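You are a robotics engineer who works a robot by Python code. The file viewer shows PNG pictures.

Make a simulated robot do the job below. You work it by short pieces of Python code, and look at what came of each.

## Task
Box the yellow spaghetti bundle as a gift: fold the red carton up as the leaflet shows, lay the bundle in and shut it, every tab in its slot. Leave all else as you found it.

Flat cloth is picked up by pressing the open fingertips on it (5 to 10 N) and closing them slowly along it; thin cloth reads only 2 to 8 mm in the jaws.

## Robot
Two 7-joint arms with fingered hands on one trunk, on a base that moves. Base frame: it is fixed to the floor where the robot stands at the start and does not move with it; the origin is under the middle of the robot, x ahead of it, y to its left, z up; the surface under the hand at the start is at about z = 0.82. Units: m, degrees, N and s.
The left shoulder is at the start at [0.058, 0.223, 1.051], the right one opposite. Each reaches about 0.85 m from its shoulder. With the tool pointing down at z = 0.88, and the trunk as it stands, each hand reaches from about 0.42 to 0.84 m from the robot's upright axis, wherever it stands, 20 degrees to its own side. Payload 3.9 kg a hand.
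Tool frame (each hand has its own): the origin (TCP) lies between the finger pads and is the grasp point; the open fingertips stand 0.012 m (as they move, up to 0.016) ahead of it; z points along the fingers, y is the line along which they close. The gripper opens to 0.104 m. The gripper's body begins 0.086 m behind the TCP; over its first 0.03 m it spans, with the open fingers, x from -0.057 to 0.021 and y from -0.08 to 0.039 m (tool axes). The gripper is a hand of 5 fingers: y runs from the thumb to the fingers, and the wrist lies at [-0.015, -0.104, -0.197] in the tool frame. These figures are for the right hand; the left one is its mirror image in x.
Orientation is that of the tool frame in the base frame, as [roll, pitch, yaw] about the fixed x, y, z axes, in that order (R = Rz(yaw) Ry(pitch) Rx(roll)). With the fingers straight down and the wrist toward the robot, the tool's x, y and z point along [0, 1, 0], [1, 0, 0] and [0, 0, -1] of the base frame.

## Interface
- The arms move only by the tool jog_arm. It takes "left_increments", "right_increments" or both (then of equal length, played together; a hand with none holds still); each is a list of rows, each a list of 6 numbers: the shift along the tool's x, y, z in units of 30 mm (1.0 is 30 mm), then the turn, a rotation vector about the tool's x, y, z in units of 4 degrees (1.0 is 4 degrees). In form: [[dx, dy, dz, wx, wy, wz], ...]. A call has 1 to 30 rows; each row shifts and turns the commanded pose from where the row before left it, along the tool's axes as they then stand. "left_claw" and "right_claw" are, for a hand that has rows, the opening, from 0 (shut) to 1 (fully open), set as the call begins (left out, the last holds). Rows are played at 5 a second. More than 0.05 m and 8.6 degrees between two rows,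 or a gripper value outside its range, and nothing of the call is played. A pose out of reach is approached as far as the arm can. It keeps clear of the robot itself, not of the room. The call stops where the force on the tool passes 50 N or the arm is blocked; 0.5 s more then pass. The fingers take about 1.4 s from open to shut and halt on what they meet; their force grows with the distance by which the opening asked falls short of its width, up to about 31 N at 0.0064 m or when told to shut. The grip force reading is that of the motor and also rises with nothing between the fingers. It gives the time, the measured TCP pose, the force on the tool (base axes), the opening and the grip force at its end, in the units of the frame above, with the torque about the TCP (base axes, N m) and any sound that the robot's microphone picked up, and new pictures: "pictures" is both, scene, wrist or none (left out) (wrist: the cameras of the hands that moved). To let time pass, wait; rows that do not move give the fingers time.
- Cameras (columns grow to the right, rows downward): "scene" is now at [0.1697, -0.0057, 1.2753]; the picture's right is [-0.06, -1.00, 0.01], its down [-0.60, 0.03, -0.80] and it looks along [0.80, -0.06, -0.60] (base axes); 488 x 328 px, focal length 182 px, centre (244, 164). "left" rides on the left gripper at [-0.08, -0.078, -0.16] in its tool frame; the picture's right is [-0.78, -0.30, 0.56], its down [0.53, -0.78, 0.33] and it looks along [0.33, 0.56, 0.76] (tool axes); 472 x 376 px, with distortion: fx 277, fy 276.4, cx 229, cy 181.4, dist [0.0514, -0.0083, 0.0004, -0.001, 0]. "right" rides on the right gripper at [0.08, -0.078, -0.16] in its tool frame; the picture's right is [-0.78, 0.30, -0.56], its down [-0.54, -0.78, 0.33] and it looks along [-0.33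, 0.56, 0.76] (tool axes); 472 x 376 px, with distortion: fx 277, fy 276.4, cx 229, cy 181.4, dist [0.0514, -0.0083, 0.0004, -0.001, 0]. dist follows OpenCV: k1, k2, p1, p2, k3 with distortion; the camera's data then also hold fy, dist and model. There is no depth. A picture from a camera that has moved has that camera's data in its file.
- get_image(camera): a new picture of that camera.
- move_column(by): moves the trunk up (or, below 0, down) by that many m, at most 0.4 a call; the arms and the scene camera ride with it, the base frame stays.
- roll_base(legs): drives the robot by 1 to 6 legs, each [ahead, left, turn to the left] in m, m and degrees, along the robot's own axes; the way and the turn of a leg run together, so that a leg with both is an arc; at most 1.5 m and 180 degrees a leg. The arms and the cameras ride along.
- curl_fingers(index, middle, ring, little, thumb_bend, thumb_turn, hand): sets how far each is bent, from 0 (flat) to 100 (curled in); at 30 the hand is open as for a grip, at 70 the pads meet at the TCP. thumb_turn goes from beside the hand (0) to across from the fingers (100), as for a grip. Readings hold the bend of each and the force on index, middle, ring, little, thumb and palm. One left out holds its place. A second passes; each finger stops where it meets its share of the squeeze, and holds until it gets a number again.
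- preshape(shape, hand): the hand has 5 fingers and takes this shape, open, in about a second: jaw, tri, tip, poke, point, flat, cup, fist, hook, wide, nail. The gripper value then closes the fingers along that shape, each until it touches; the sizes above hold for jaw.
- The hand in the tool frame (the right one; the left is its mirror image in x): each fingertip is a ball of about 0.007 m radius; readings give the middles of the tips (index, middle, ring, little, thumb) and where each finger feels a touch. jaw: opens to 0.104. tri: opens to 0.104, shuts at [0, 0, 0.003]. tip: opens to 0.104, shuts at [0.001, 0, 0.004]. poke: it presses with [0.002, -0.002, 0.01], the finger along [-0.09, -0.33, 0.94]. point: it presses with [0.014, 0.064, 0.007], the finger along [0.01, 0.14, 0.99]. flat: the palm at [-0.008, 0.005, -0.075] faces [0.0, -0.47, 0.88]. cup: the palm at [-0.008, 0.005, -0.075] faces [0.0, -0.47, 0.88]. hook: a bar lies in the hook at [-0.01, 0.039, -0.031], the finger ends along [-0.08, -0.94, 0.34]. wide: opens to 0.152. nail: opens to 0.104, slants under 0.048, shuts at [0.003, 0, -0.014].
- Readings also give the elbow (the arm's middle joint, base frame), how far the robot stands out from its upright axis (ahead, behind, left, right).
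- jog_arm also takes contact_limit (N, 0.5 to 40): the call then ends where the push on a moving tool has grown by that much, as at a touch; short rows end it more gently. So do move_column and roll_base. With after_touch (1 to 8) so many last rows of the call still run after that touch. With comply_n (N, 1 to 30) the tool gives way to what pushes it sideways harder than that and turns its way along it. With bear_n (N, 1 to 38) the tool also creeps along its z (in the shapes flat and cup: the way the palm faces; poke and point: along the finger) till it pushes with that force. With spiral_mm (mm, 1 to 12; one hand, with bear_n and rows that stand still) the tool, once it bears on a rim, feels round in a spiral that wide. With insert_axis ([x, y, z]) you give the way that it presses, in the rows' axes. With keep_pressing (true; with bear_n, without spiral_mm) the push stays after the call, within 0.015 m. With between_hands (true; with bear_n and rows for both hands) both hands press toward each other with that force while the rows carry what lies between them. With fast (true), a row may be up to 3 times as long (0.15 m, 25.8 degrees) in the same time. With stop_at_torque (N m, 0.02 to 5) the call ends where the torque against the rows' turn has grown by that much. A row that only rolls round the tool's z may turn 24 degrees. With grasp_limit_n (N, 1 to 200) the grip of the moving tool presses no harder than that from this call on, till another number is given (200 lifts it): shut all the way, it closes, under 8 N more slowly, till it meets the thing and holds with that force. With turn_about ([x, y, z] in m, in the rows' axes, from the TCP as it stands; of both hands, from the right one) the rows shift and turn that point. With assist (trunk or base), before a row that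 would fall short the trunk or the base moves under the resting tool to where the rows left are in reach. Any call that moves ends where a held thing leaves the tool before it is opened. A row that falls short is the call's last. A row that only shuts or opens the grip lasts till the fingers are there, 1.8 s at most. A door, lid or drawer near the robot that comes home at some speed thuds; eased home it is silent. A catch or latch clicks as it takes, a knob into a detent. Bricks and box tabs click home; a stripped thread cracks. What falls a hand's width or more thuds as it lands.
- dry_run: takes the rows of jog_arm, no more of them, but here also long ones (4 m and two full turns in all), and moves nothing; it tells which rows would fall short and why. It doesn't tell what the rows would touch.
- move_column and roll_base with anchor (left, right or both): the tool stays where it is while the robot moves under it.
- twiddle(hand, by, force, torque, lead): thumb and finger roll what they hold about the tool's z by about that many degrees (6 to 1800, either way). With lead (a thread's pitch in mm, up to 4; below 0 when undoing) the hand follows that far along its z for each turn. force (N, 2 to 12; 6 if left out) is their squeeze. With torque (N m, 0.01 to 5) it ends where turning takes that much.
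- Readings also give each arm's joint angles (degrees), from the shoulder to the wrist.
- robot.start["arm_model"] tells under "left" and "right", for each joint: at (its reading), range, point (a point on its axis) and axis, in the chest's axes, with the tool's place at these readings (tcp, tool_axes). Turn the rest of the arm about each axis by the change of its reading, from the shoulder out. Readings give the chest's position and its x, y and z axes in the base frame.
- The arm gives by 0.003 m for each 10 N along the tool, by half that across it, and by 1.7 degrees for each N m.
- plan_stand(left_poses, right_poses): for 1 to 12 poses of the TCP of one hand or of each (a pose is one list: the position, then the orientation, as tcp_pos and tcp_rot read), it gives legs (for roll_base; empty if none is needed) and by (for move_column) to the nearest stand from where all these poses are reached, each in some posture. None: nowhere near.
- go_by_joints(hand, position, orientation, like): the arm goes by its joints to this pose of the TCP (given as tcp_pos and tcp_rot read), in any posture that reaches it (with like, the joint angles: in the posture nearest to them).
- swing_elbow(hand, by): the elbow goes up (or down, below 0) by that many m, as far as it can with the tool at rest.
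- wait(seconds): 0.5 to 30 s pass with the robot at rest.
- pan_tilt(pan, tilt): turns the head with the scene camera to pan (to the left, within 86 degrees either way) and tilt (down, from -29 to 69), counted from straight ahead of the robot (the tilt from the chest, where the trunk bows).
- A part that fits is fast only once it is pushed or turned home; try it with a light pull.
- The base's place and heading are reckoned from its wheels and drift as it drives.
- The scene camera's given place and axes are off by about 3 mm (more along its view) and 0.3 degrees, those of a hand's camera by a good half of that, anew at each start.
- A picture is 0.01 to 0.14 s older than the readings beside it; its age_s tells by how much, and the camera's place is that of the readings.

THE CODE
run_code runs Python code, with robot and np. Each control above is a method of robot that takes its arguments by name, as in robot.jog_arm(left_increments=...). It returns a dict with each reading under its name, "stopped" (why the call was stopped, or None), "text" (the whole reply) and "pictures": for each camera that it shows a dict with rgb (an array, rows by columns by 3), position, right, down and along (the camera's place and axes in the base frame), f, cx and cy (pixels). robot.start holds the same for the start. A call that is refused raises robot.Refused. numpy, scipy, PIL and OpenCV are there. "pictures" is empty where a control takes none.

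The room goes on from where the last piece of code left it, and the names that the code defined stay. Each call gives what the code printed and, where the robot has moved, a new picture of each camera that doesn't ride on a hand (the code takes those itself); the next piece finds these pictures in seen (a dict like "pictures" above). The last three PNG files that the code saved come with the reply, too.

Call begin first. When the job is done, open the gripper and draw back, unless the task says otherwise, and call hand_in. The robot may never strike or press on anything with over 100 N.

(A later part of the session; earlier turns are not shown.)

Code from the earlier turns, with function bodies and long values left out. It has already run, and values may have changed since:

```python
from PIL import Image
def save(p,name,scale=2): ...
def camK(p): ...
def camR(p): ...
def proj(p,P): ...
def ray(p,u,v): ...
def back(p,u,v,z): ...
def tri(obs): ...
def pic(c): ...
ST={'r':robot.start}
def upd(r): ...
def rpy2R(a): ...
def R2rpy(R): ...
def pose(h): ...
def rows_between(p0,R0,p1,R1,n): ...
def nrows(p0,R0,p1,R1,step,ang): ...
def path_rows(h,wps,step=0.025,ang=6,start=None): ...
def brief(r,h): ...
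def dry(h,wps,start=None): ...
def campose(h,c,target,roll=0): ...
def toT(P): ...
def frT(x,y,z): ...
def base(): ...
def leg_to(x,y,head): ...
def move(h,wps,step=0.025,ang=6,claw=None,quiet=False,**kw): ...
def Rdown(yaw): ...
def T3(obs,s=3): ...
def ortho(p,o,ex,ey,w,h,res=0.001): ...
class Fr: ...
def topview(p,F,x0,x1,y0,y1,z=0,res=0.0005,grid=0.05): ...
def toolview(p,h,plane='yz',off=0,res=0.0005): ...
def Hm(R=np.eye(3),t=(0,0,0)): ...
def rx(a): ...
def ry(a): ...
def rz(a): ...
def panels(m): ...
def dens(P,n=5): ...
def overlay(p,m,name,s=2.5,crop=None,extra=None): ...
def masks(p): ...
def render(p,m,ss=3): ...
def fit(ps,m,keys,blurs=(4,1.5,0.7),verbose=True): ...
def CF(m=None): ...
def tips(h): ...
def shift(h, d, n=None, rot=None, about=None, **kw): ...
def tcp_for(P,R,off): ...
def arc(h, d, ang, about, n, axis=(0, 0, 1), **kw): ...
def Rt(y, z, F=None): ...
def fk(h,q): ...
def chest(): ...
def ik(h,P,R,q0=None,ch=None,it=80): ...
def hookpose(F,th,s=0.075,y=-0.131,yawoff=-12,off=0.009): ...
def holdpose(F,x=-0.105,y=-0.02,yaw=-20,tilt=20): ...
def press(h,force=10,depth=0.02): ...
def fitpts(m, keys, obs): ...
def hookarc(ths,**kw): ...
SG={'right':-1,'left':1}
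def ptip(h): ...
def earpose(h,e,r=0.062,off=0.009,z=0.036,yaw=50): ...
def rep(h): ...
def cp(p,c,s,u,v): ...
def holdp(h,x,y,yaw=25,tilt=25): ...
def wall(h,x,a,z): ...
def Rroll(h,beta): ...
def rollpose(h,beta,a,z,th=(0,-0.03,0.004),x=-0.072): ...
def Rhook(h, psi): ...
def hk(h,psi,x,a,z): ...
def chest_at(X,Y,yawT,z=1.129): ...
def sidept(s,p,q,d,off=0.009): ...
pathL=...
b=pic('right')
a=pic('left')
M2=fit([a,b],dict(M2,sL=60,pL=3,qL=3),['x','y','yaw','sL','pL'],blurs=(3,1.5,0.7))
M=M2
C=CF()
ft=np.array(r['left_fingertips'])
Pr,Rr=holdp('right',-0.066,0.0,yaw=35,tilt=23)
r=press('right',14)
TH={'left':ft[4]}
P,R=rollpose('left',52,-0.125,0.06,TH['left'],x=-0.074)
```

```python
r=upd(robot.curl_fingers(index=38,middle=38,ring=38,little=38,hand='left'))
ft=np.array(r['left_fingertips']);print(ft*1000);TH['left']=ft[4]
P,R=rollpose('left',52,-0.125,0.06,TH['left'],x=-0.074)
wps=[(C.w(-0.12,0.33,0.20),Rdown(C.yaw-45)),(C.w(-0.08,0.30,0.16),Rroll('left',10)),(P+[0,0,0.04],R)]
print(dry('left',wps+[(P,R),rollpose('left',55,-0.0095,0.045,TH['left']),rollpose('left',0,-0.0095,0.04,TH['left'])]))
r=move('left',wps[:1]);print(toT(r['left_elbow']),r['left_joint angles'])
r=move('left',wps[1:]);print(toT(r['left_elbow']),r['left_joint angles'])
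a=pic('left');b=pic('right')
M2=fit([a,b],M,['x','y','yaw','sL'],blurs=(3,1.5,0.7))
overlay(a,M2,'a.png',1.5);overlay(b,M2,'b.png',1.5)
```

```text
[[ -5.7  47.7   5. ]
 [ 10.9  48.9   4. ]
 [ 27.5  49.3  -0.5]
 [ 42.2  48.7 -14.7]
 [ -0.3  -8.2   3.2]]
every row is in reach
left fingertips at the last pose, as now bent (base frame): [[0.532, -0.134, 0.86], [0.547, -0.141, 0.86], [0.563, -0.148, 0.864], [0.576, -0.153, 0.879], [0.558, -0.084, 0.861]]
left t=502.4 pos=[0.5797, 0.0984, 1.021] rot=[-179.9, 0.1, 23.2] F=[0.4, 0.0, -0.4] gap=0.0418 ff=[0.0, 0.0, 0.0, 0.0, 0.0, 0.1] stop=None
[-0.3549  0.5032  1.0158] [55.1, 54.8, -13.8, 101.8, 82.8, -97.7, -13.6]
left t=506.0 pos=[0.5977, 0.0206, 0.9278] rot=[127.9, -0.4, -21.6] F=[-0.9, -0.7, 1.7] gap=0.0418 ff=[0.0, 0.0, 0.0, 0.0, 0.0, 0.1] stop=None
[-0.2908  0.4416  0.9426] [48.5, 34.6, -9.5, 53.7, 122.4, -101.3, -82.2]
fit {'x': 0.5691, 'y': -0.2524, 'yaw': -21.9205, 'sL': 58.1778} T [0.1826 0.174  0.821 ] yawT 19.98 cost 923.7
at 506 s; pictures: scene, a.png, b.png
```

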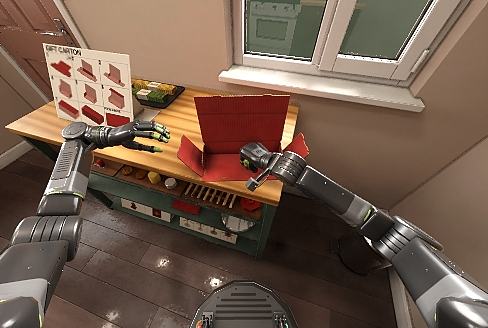

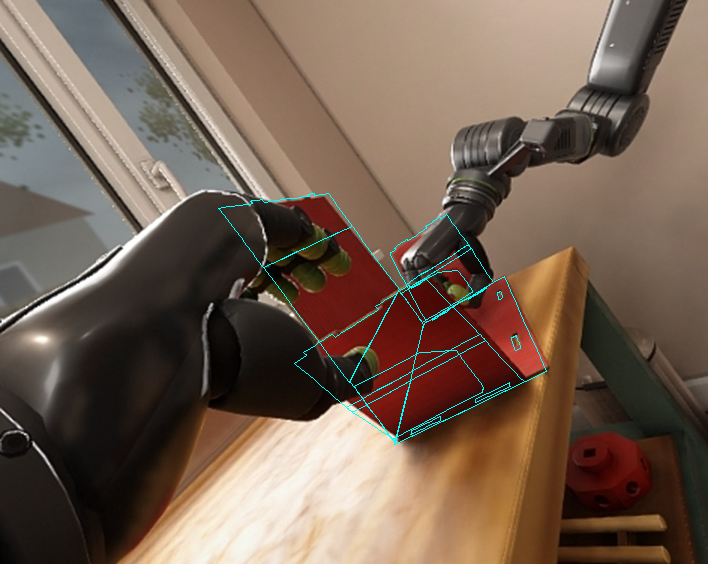

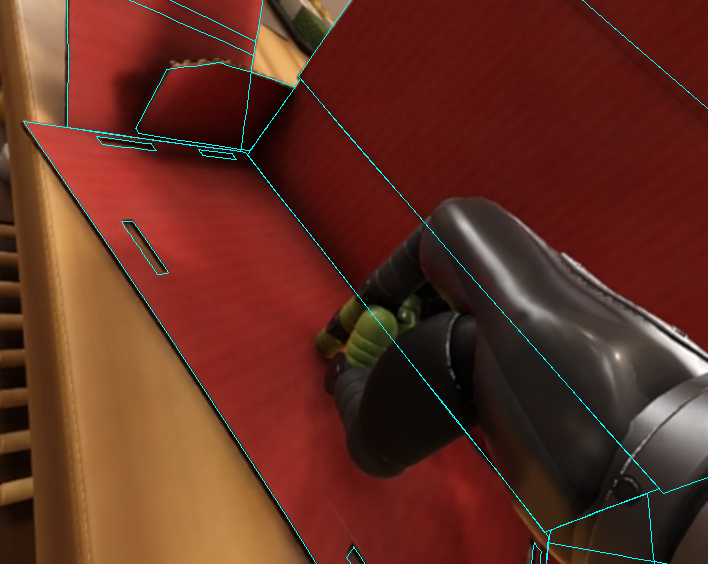

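```python
M=M2;C=CF()
def Lof(h):
    ft=np.array(ST['r'][h+'_fingertips']);return 0.057
def byF(h,beta,F,x=-0.074):
    b=np.radians(beta);T=np.asarray(F)-0.057*np.array([np.cos(b),np.sin(b)])
    return rollpose(h,beta,T[0],T[1],TH[h],x)
def wtips(h):
    t=C.l(tips(h));return (np.stack([t[:,0],0.1435-SG[h]*t[:,1],t[:,2]],1)*1000).round(1).tolist()
def rep2(h):
    r=upd(robot.wait(seconds=0.6));o='left' if h=='right' else 'right';w=wtips(h)
    print('F',(np.array(r[h+'_force'])@C.R).round(1),r[h+'_finger forces'],'idx',w[0],'mid',w[1],'th',w[4],'| other',(np.array(r[o+'_force'])@C.R).round(1),{k:v for k,v in r.items() if 'sound' in k or 'hear' in k});return r
h='left'
r=move(h,[byF(h,52,(-0.085,0.088))],step=0.012)
r=move(h,[byF(h,52,sidept(s,3+(s-58)*0.36,3+(s-58)*0.28,0.037)) for s in np.arange(58,91,4)],step=0.008,quiet=True);rep2(h)
a=pic('left');b=pic('right')
i1=overlay(a,dict(M,sL=90,pL=15,qL=12),None,2.5,crop=(140,60,440,340));i2=overlay(b,dict(M,sL=90,pL=15,qL=12),None,3.5,crop=(20,0,270,200))
Image.fromarray(np.hstack([i1,i2])).save('m.png')
```

```text
left t=507.5 pos=[0.5987, 0.0167, 0.8742] rot=[128.4, 0.1, -22.1] F=[-0.3, 0.5, 0.1] gap=0.0418 ff=[0.0, 0.1, 0.0, 0.0, 0.0, 0.1] stop=None
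F [0.  1.3 2. ] [0.1, 1.2, 0.0, 0.0, 0.0, 0.0] idx [-80.2, 10.7, 103.1] mid [-63.0, 10.1, 102.9] th [-74.6, -25.4, 58.3] | other [ 0.1 -0.7 12.3] {}
at 513 s; pictures: scene, m.png
```

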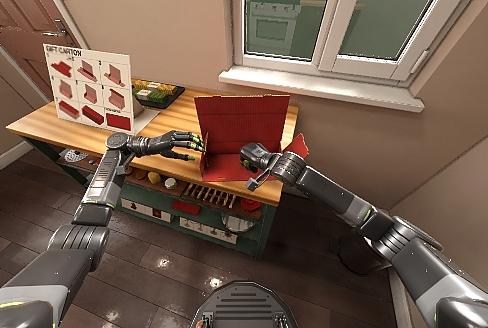

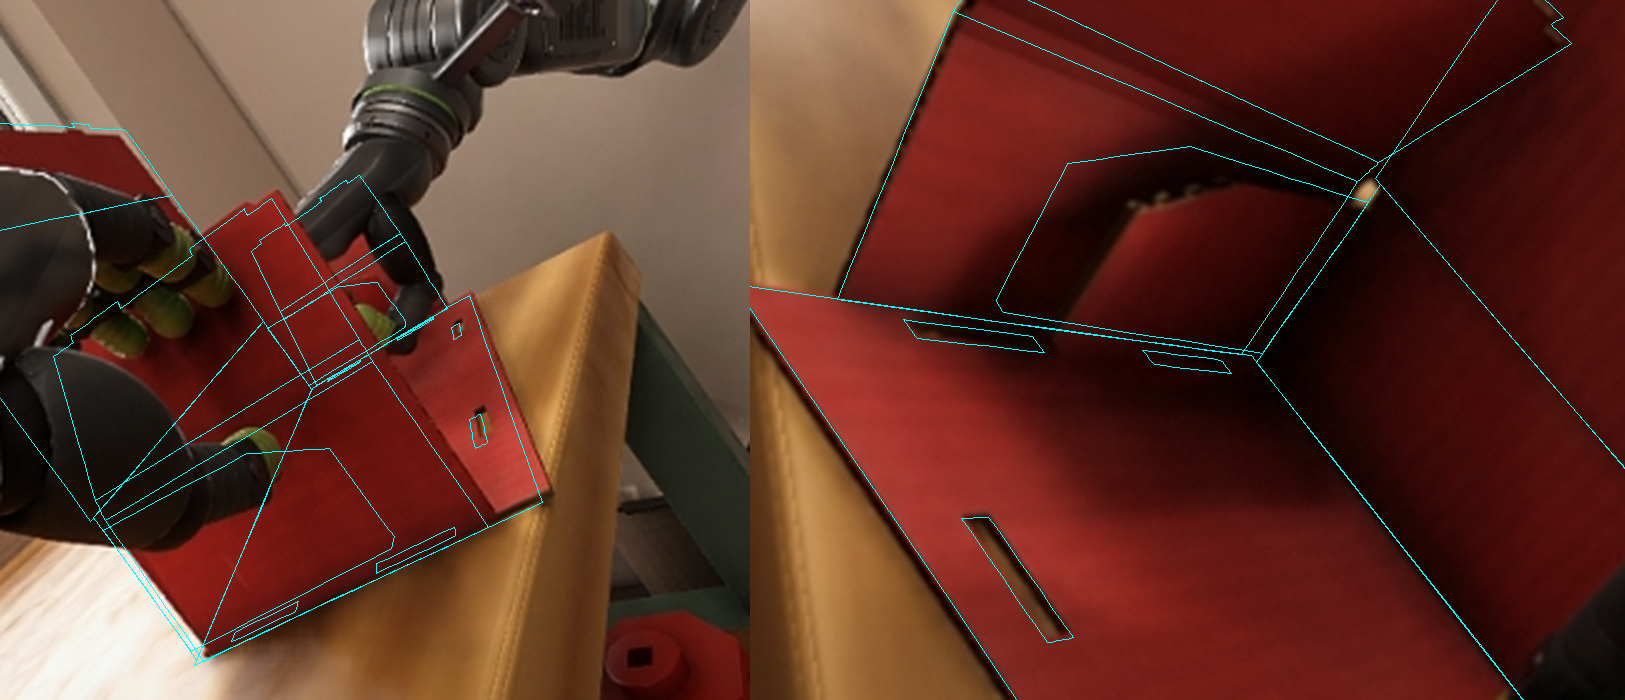

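```python
def view(h,m,name='m.png'):
    a=pic('left');b=pic('right')
    if h=='left':
        i1=overlay(a,m,None,2.2,crop=(140,40,460,340));i2=overlay(b,m,None,3.3,crop=(20,0,270,200))
    else:
        i1=overlay(b,m,None,2.2,crop=(12,40,332,340));i2=overlay(a,m,None,3.3,crop=(202,0,452,200))
    Image.fromarray(np.hstack([i1,i2])).save(name);return a,b
def roll(h,seq,step=0.005,ang=2.5,**kw):
    r=move(h,[rollpose(h,be,a,z,TH[h],-0.074) for be,a,z in seq],step=step,ang=ang,quiet=True,**kw)
    if r['stopped']: print(r['stopped'])
    for line in r['text'].split('\n'):
        if 'click' in line or 'sound' in line or 'heard' in line: print(line)
    return rep2(h)
r=roll(h,[(53,-0.018,0.053),(54,-0.0115,0.046)])
r=roll(h,[(be,-0.0115,0.045) for be in (50,46,42)])
view(h,dict(M,sL=90,pL=40,qL=25),'a.png')
r=roll(h,[(be,-0.0115,0.045) for be in (38,34,30,26)])
view(h,dict(M,sL=90,pL=60,qL=28),'b.png');
```

```text
F [1.1 2.6 1.3] [0.1, 2.0, 0.0, 0.0, 0.0, 0.0] idx [-79.8, 21.8, 90.4] mid [-63.3, 20.7, 88.9] th [-73.8, -12.8, 44.5] | other [-1.4 -1.9 11.8] {}
F [-0.   0.1  3.1] [0.0, 2.4, 0.0, 0.1, 0.0, 0.0] idx [-79.8, 33.3, 84.2] mid [-59.7, 32.8, 84.5] th [-73.6, -10.1, 46.5] | other [-0.4 -0.8 11.7] {}
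F [-0.9 -0.5  1.2] [0.1, 2.0, 0.0, 0.1, 0.0, 0.0] idx [-79.9, 41.4, 68.6] mid [-58.9, 38.5, 69.3] th [-73.8, -10.7, 44.3] | other [-0.2  0.  11.4] {}
at 520 s; pictures: scene, a.png, b.png
```

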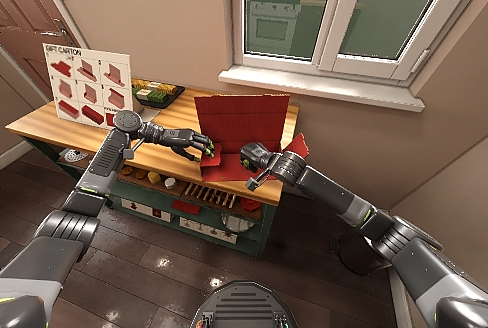

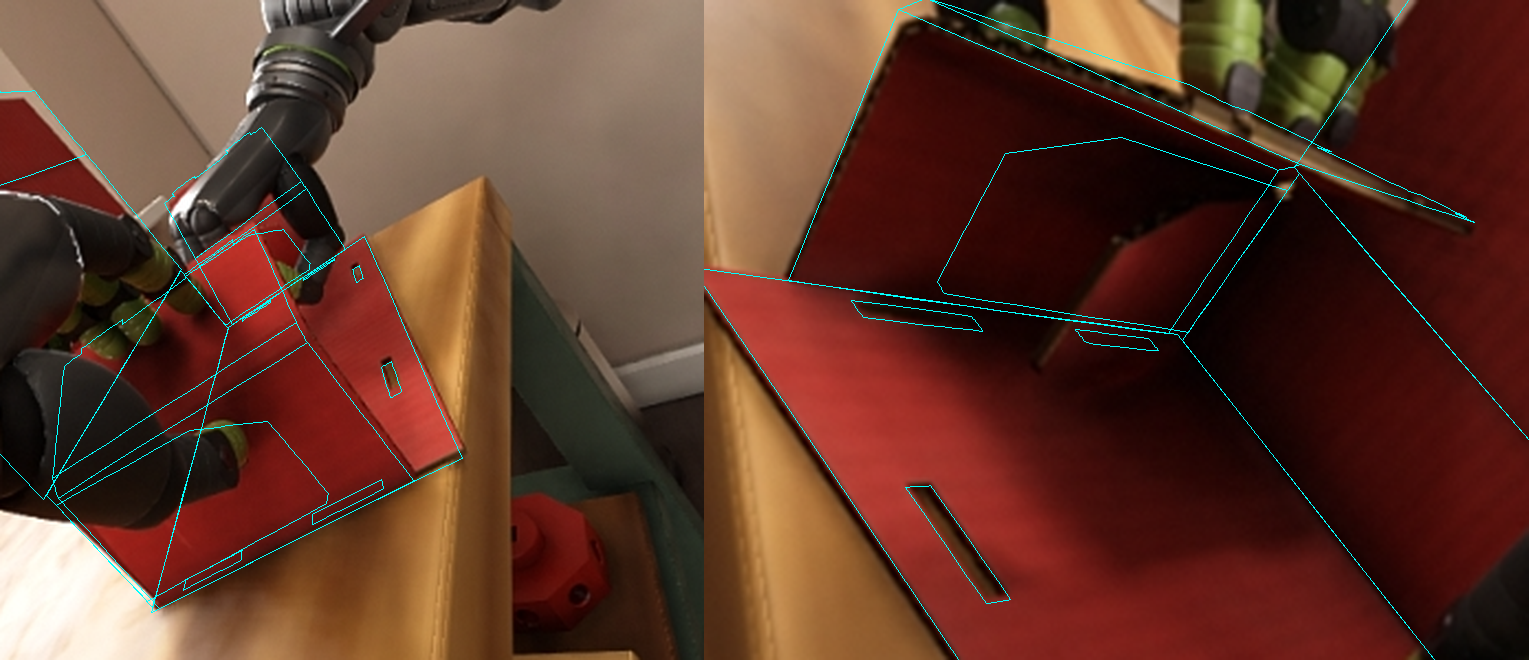

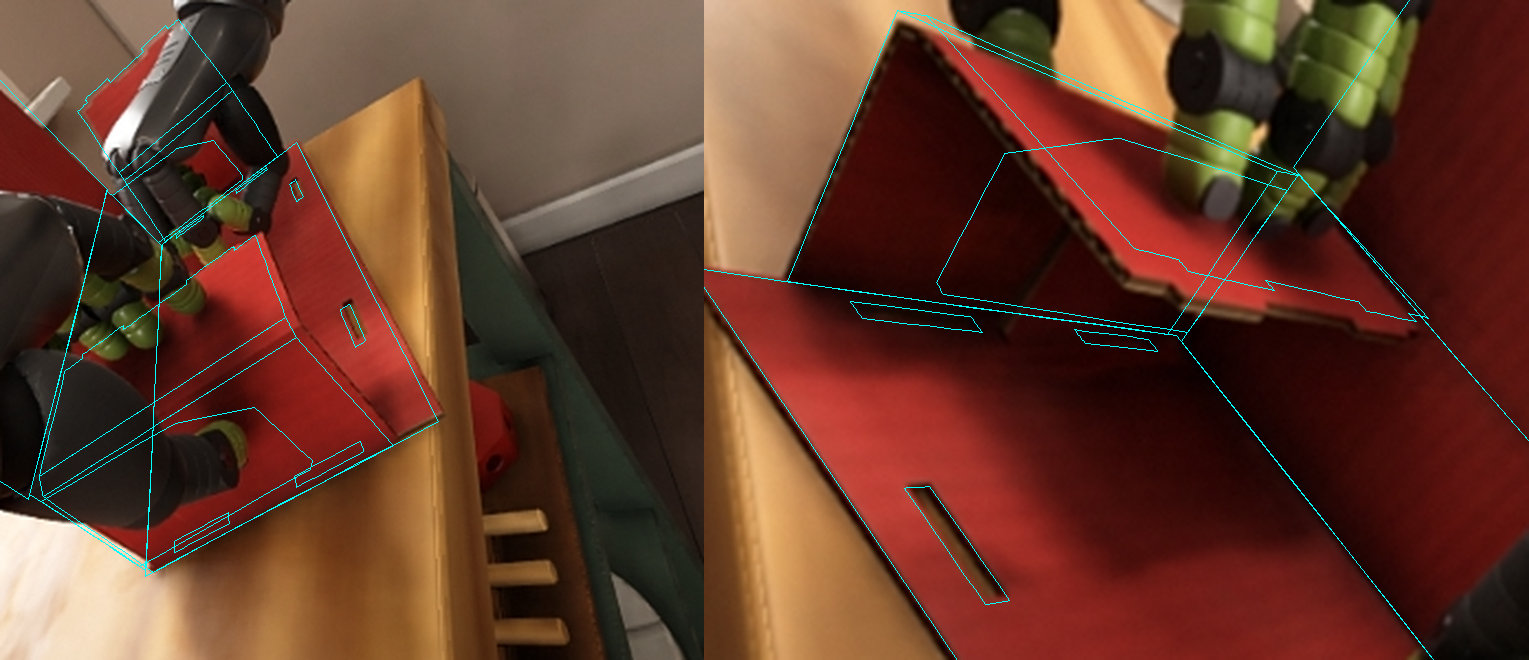

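```python
r=roll(h,[(25,-0.0135,0.045),(24,-0.0155,0.045)])
view(h,dict(M,sL=87,pL=65,qL=30),'b.png');
```

```text
F [-0.6 -0.1  2. ] [0.1, 1.7, 0.0, 0.0, 0.0, 0.0] idx [-81.5, 37.3, 68.4] mid [-61.0, 36.2, 68.2] th [-75.4, -15.7, 46.0] | other [ 0.2 -0.8 11.7] {}
at 521 s; pictures: scene, b.png
```

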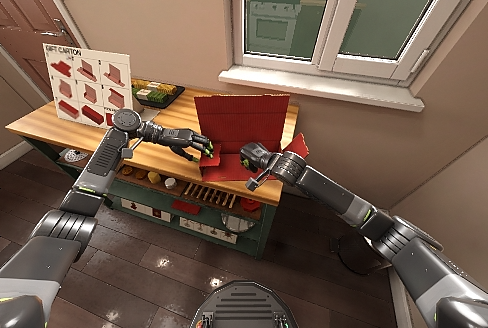

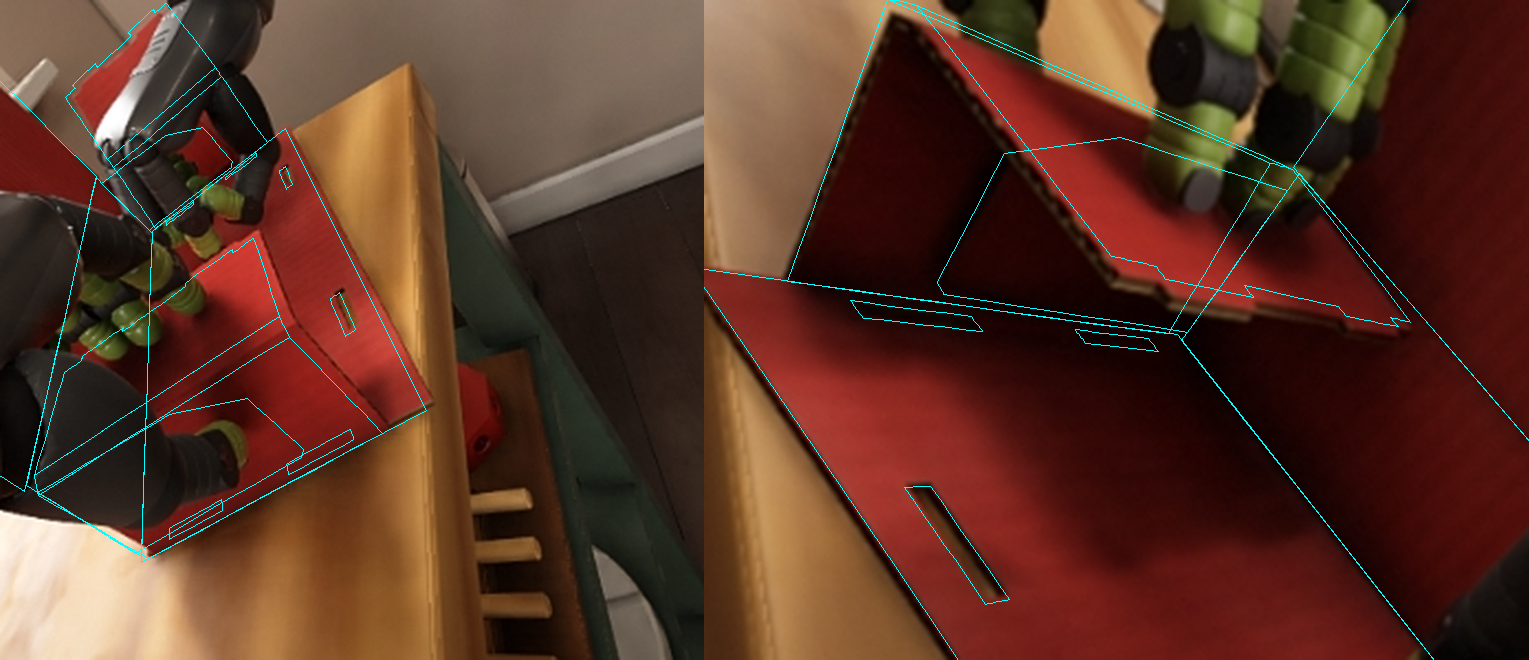

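```python
def gam(p,g=0.5):
    q=dict(p);q['rgb']=(255*(np.asarray(p['rgb'])/255.)**g).astype(np.uint8);return q
def view(h,m,name='m.png',g=0.55):
    a=pic('left');b=pic('right')
    if h=='left':
        i1=overlay(gam(a,0.8),m,None,2.0,crop=(140,40,460,340));i2=overlay(gam(b,g),None,None,3,crop=(20,0,270,200))
    else:
        i1=overlay(gam(b,0.8),m,None,2.0,crop=(12,40,332,340));i2=overlay(gam(a,g),None,None,3,crop=(202,0,452,200))
    Image.fromarray(np.hstack([i1,i2])).save(name);return a,b
b=pic('right');overlay(gam(b,0.45),None,'b.png',5,crop=(20,0,240,150));
```

```text
at 521 s; pictures: b.png
```

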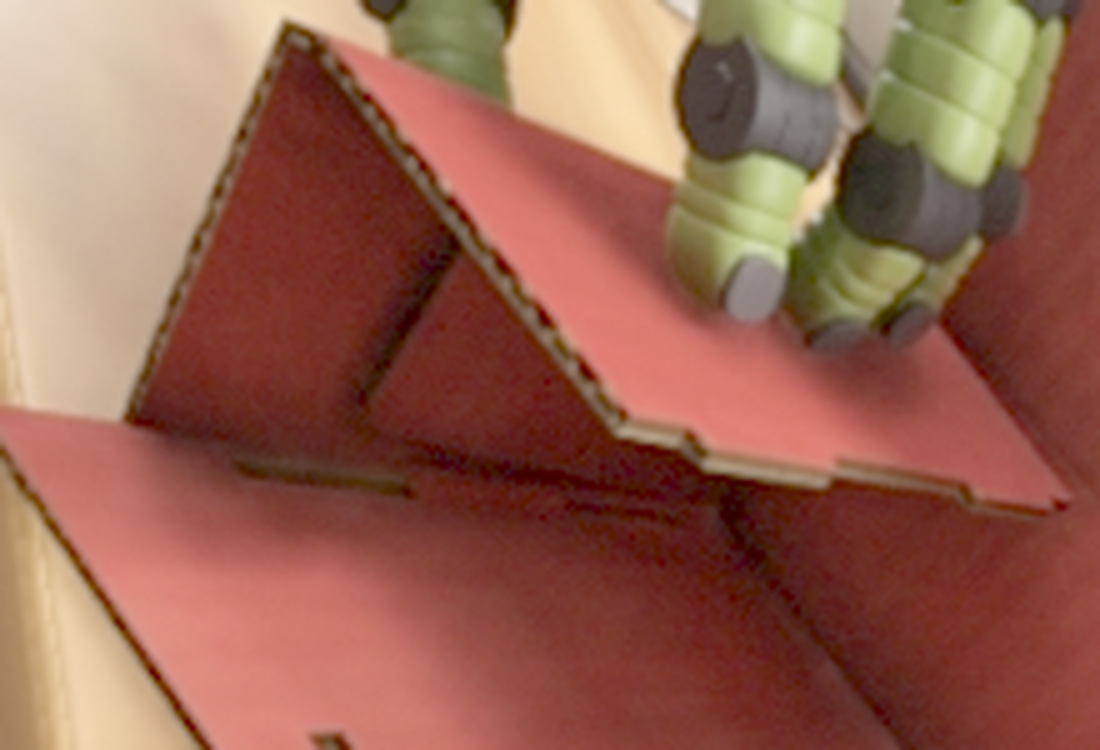

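```python
r=roll(h,[(20,-0.014,0.045),(16,-0.013,0.045),(12,-0.012,0.044)])
r=roll(h,[(8,-0.0115,0.043),(4,-0.011,0.042),(0,-0.011,0.041)])
a,b=view(h,dict(M,sL=88,pL=80,qL=45));
```

```text
F [0.4 0.6 0.9] [0.1, 1.6, 0.0, 0.1, 0.0, 0.0] idx [-79.6, 43.6, 56.0] mid [-59.2, 41.3, 56.7] th [-73.8, -12.9, 45.0] | other [-1.5 -0.1 12.4] {}
F [-0.1 -0.7  2. ] [0.1, 1.6, 0.1, 0.0, 0.0, 0.0] idx [-80.5, 46.7, 37.5] mid [-60.1, 44.7, 38.9] th [-74.5, -10.8, 38.9] | other [-1.1 -0.9 11. ] {}
at 526 s; pictures: scene, m.png
```

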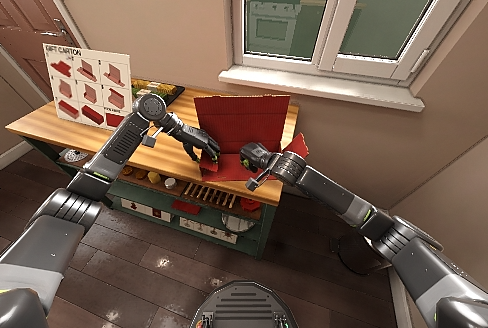

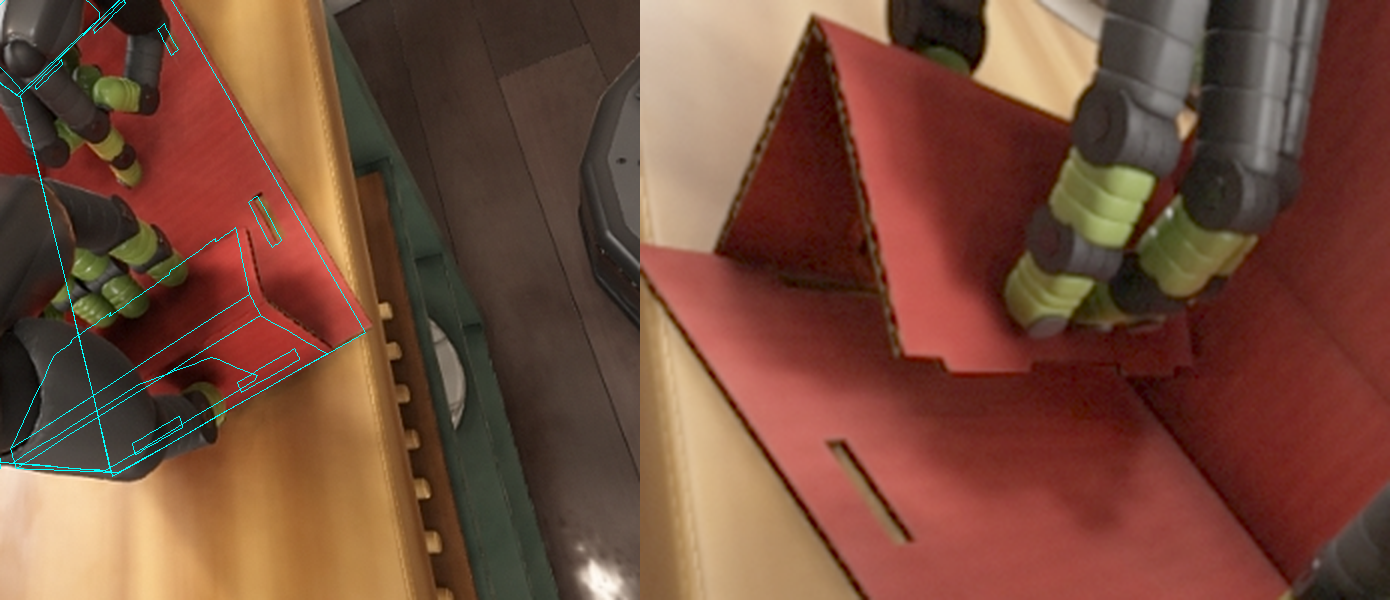

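```python
def curl(h,b):
    r=upd(robot.curl_fingers(index=b,middle=b,ring=b,little=b,hand=h))
    for line in r['text'].split('\n'):
        if 'click' in line or 'sound' in line or 'heard' in line: print(line)
    print(b,end=' ');return rep2(h)
r=curl(h,43)
r=roll(h,[(0,-0.0105,0.034)])
r=curl(h,48);r=curl(h,53)
a,b=view(h,dict(M,sL=88,pL=85,qL=75));
```

```text
43 F [-0.4 -1.1  2.2] [1.3, 0.2, 0.0, 0.1, 0.0, 0.1] idx [-80.5, 39.1, 37.8] mid [-63.3, 40.7, 38.9] th [-74.7, -10.5, 39.0] | other [-1.2  0.1 11.5] {}
F [ 0.1 -0.6  1.7] [1.7, 0.1, 0.1, 0.1, 0.0, 0.0] idx [-77.9, 40.2, 34.6] mid [-61.3, 42.2, 35.4] th [-72.5, -10.2, 35.1] | other [-0.6 -0.7 11.7] {}
48 F [ 0.2 -1.4  0.6] [2.1, 0.0, 0.0, 0.0, 0.0, 0.1] idx [-78.5, 32.0, 33.3] mid [-60.7, 34.6, 34.5] th [-72.8, -10.0, 35.1] | other [-1.7 -0.4 11.9] {}
53 F [-0.2 -3.2  1. ] [2.2, 0.1, 0.0, 0.0, 0.1, 0.1] idx [-78.6, 25.5, 34.2] mid [-60.5, 27.5, 33.6] th [-72.5, -10.2, 35.1] | other [-0.3 -0.  12.5] {}
at 533 s; pictures: scene, m.png
```

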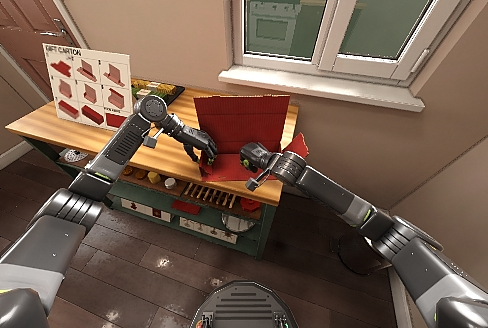

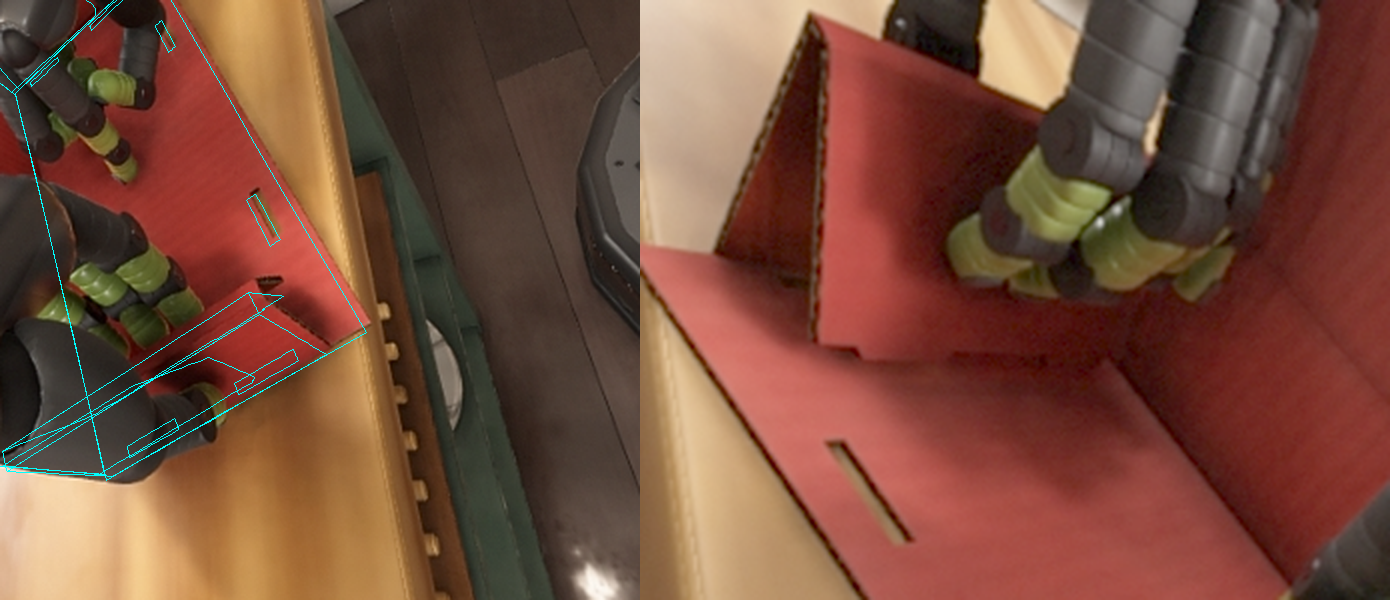

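```python
r=curl(h,57);r=curl(h,60)
a,b=view(h,dict(M,sL=88,pL=85,qL=85),'a.png')
r=curl(h,63)
print(r.keys())
a,b=view(h,dict(M,sL=90,pL=90,qL=90),'b.png');
```

```text
57 F [ 0.2 -2.3  2. ] [0.1, 2.4, 0.0, 0.0, 0.3, 0.0] idx [-79.2, 24.0, 34.0] mid [-62.9, 22.6, 32.4] th [-73.5, -10.0, 34.7] | other [-0.9 -0.6 12.9] {}
60 F [ 1.4 -5.6  0.5] [2.3, 4.9, 1.4, 0.0, 3.2, 0.0] idx [-78.4, 20.9, 34.0] mid [-63.7, 21.3, 35.6] th [-73.1, -9.4, 36.6] | other [-0.7  1.4 12.8] {}
63 F [ 1.3 -4.4  2.8] [5.1, 5.5, 0.1, 0.1, 5.7, 0.0] idx [-77.7, 18.5, 33.7] mid [-61.4, 19.5, 33.8] th [-71.6, -10.1, 34.4] | other [ 0.2  2.4 10.8] {}
dict_keys(['stopped', 'text', 't', 'left_tcp_pos', 'left_tcp_rot', 'left_force', 'left_mean force', 'left_torque', 'left_finger_gap', 'left_gripper_force', 'left_shape', 'left_bend', 'left_finger forces', 'left_fingertips', 'left_touch', 'left_joint angles', 'left_elbow', 'right_tcp_pos', 'right_tcp_rot', 'right_force', 'right_mean force', 'right_torque', 'right_finger_gap', 'right_gripper_force', 'right_shape', 'right_bend', 'right_finger forces', 'right_fingertips', 'right_touch', 'right_joint angles', 'right_elbow', 'trunk travel left (down, up)', 'robot x, y, heading', 'stands out', 'chest position', 'chest axes', 'head pan, tilt', 'pictures'])
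at 539 s; pictures: scene, a.png, b.png
```

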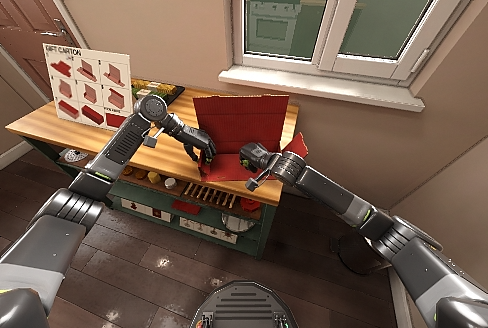

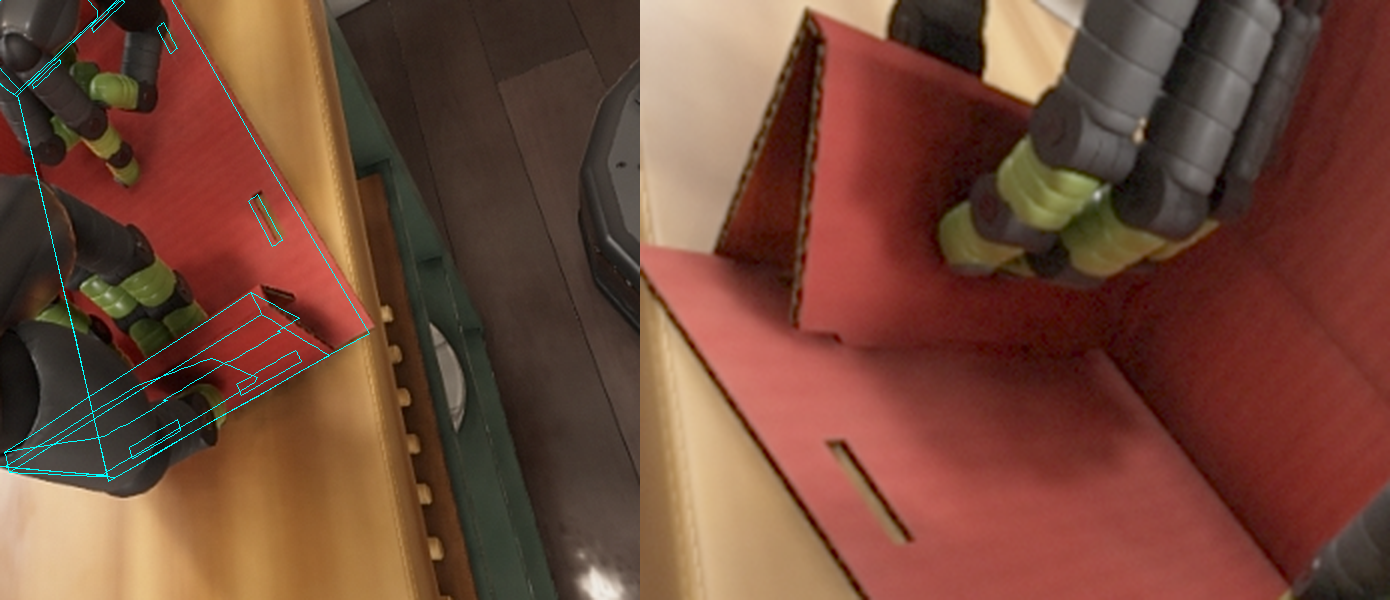

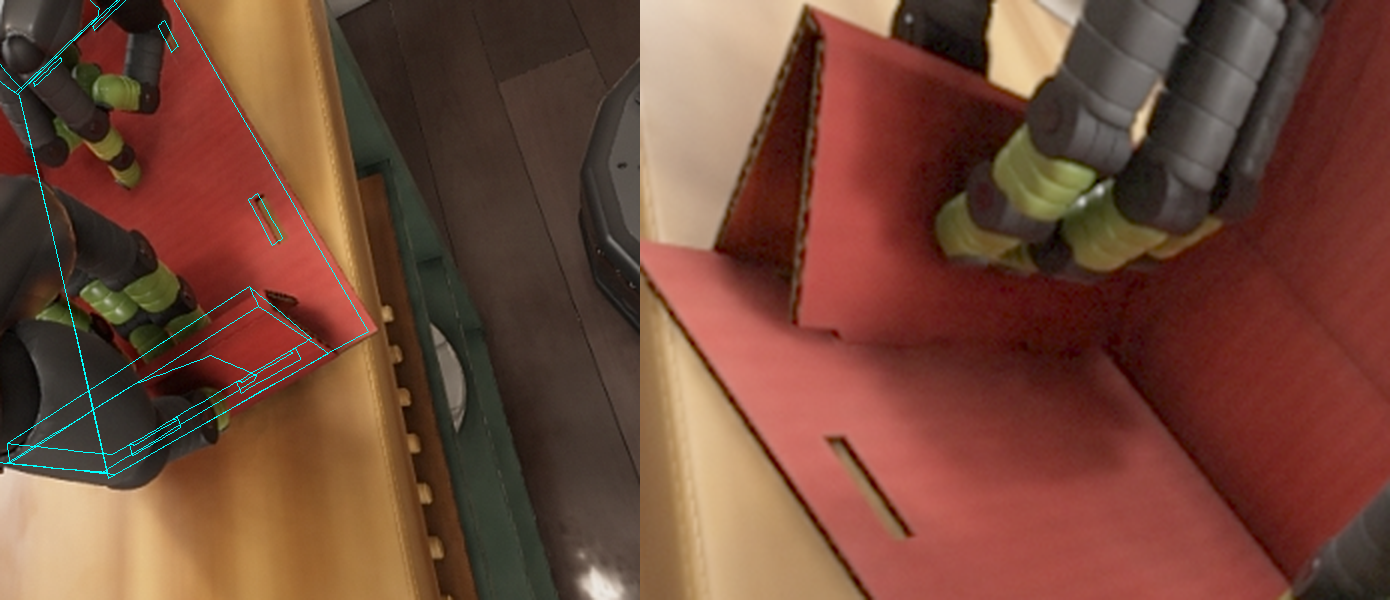

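```python
b=pic('right');overlay(gam(b,0.5),dict(M,sL=89,pL=100,qL=60),'a.png',5,crop=(20,0,240,150))
r=curl(h,55);r=curl(h,50)
print(dry(h,[rollpose(h,-22,-0.0105,0.032,TH[h],-0.074)]))
r=roll(h,[(-8,-0.0105,0.033),(-15,-0.0105,0.032),(-22,-0.0105,0.032)])
print(r['left_joint angles'])
a,b=view(h,dict(M,sL=88,pL=100,qL=60),'b.png');
```

```text
55 F [-0.3  1.4  0.9] [0.4, 0.8, 0.0, 0.1, 1.9, 0.0] idx [-78.8, 22.6, 33.1] mid [-62.5, 22.4, 32.5] th [-72.6, -10.5, 34.3] | other [ 0.6  2.2 11.8] {}
50 F [-0.7  5.7  0.9] [0.0, 2.2, 0.0, 0.0, 7.9, 0.0] idx [-78.7, 28.3, 32.9] mid [-64.3, 24.1, 32.1] th [-73.2, -6.6, 35.6] | other [ 0.8 -0.1 10.9] {}
every row is in reach
left fingertips at the last pose, as now bent (base frame): [[0.537, -0.116, 0.838], [0.553, -0.118, 0.839], [0.568, -0.13, 0.841], [0.579, -0.142, 0.851], [0.554, -0.088, 0.853]]
stopped in row 8 (left hand): the held thing left the tool; the commanded pose is now the measured one
F [0.1 1.2 1. ] [0.0, 2.7, 0.1, 0.0, 4.0, 0.1] idx [-77.8, 31.3, 22.3] mid [-63.1, 28.6, 22.6] th [-72.1, -6.3, 33.1] | other [-0.5 -2.2  2.4] {}
[63.1, 27.3, -45.9, 80.7, 74.8, -94.1, -48.2]
at 545 s; pictures: scene, a.png, b.png
```

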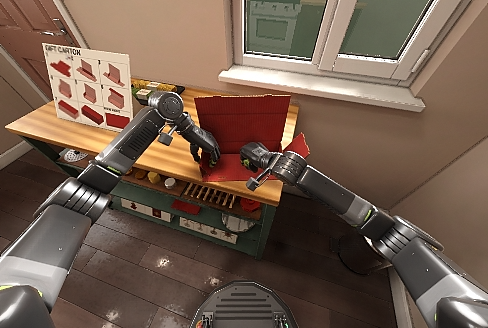

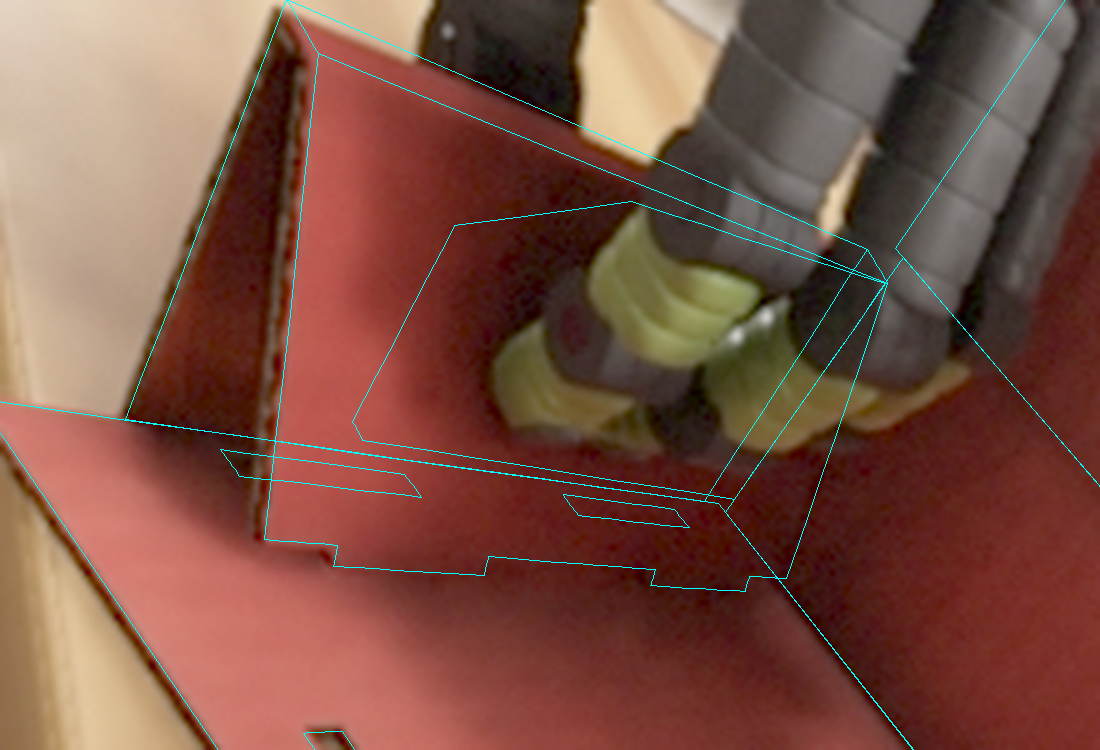

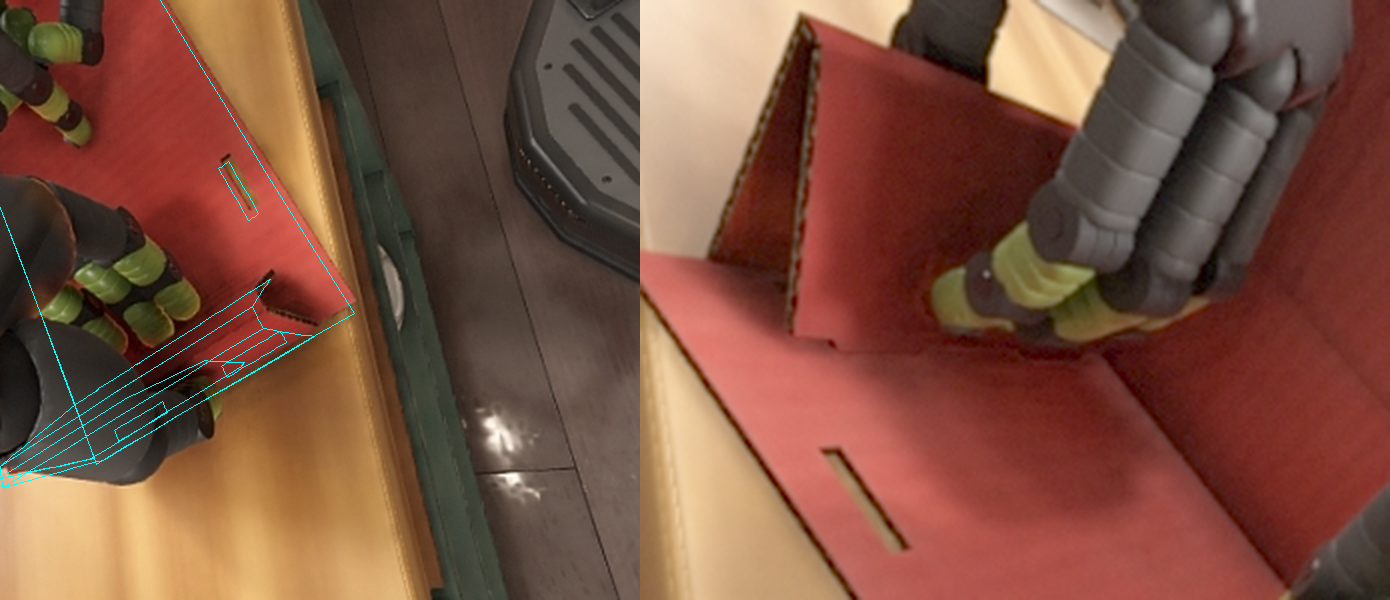

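```python
def repress(h,force):
    r=upd(robot.wait(seconds=0.5))
    for i in range(5):
        f=r[h+'_force'][2]
        if f>force-1.5: break
        r=shift(h,[0,0,-min(0.003,max(0.001,(force-f)*0.0004))],n=1,hold=2)
    return r
r=repress('right',13)
TH[h]=np.array(r['left_fingertips'])[4];print(TH[h],r['left_bend'])
r=curl(h,47)
TH[h]=np.array(r['left_fingertips'])[4];print(TH[h],r['left_bend'])
r=roll(h,[(-20,-0.0075,0.030),(-22,-0.0075,0.029)])
a,b=view(h,dict(M,sL=90,pL=100,qL=60),'b.png');
```

```text
right t=546.6 pos=[0.5084, -0.2309, 0.83] rot=[155.8, 0.1, 103.3] F=[-0.2, -1.5, 6.1] gap=0.0001 ff=[6.4, 0.0, 0.0, 0.1, 0.0, 0.0] stop=None
right t=547.3 pos=[0.5083, -0.2309, 0.8298] rot=[155.5, 0.1, 103.3] F=[-1.5, -2.1, 10.1] gap=0.0001 ff=[10.1, 0.0, 0.0, 0.0, 0.1, 0.0] stop=None
right t=548.0 pos=[0.5087, -0.2309, 0.8298] rot=[155.5, 0.0, 103.6] F=[-3.5, -0.9, 11.7] gap=0.0001 ff=[11.9, 0.0, 0.0, 0.0, 0.1, 0.1] stop=None
[-0.0002 -0.007   0.0023] [50.0, 52.0, 50.0, 50.0, 69.0, 100.0]
47 F [-0.6  0.6  0.6] [0.3, 0.3, 0.1, 0.0, 2.0, 0.1] idx [-80.1, 37.1, 23.6] mid [-64.8, 36.0, 22.9] th [-74.9, -6.0, 33.3] | other [-0.7 -2.2 10.5] {}
[-0.0008 -0.0062  0.0037] [46.0, 45.0, 47.0, 47.0, 76.0, 100.0]
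F [ 1.3 -1.5 -0.3] [0.5, 3.2, 0.0, 0.0, 2.1, 0.1] idx [-77.7, 32.9, 10.9] mid [-62.1, 30.7, 11.0] th [-72.7, -7.3, 29.3] | other [-0.  -0.8 11.1] {}
at 553 s; pictures: scene, b.png
```

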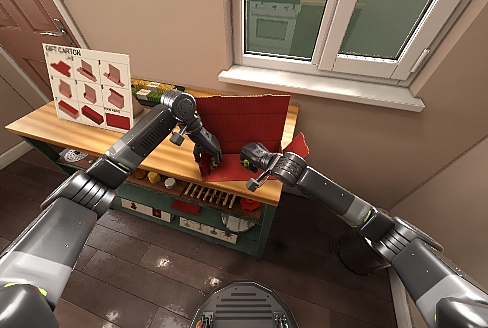

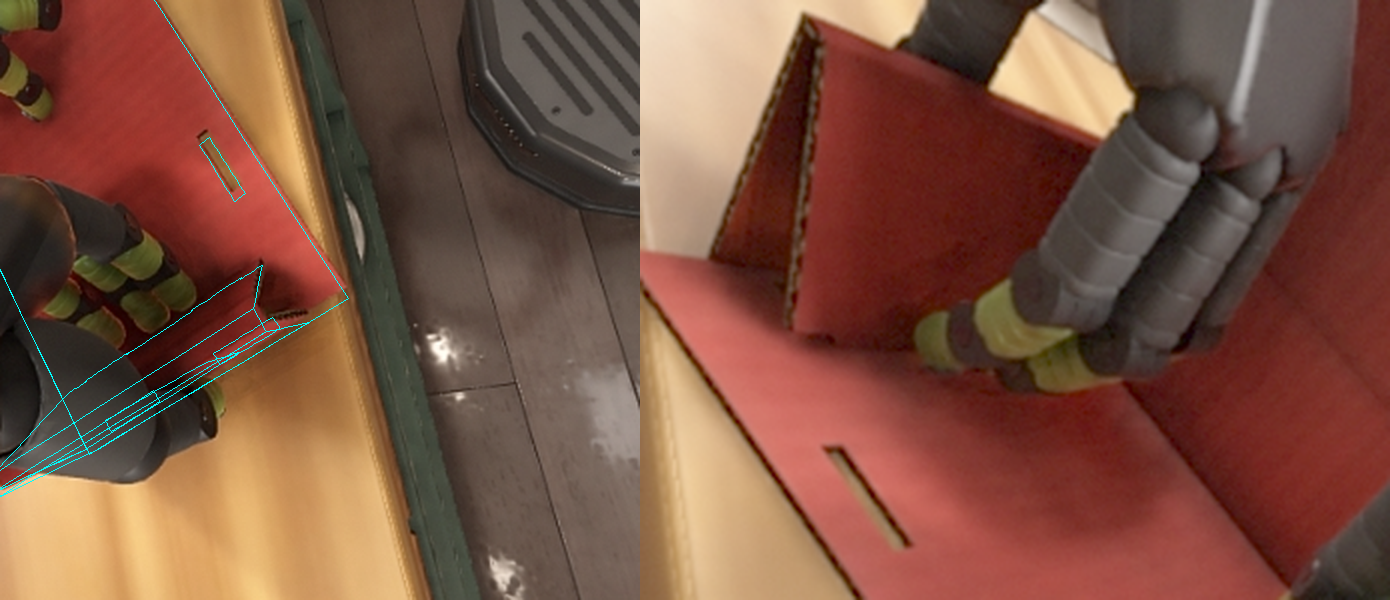

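```python
for bb in (51,55,59): r=curl(h,bb)
a,b=view(h,dict(M,sL=90,pL=85,qL=85),'b.png');
```

```text
51 F [-0.4 -0.3  0.1] [0.1, 0.2, 0.0, 0.0, 0.0, 0.1] idx [-79.6, 26.0, 12.7] mid [-62.1, 25.9, 12.2] th [-73.7, -11.9, 29.1] | other [ 1.   2.1 10.5] {}
55 F [1.2 0.9 0.9] [3.1, 3.5, 0.0, 0.0, 8.8, 0.0] idx [-79.4, 19.1, 15.7] mid [-60.8, 20.7, 15.7] th [-72.9, -7.5, 28.3] | other [ 0.5  1.1 10.8] {}
59 F [ 1.  -2.5  0.7] [1.9, 2.5, 0.0, 0.1, 1.5, 0.0] idx [-79.6, 19.7, 15.8] mid [-62.7, 19.5, 16.0] th [-73.7, -12.1, 29.3] | other [-0.3  1.9 11.3] {}
at 559 s; pictures: scene, b.png
```

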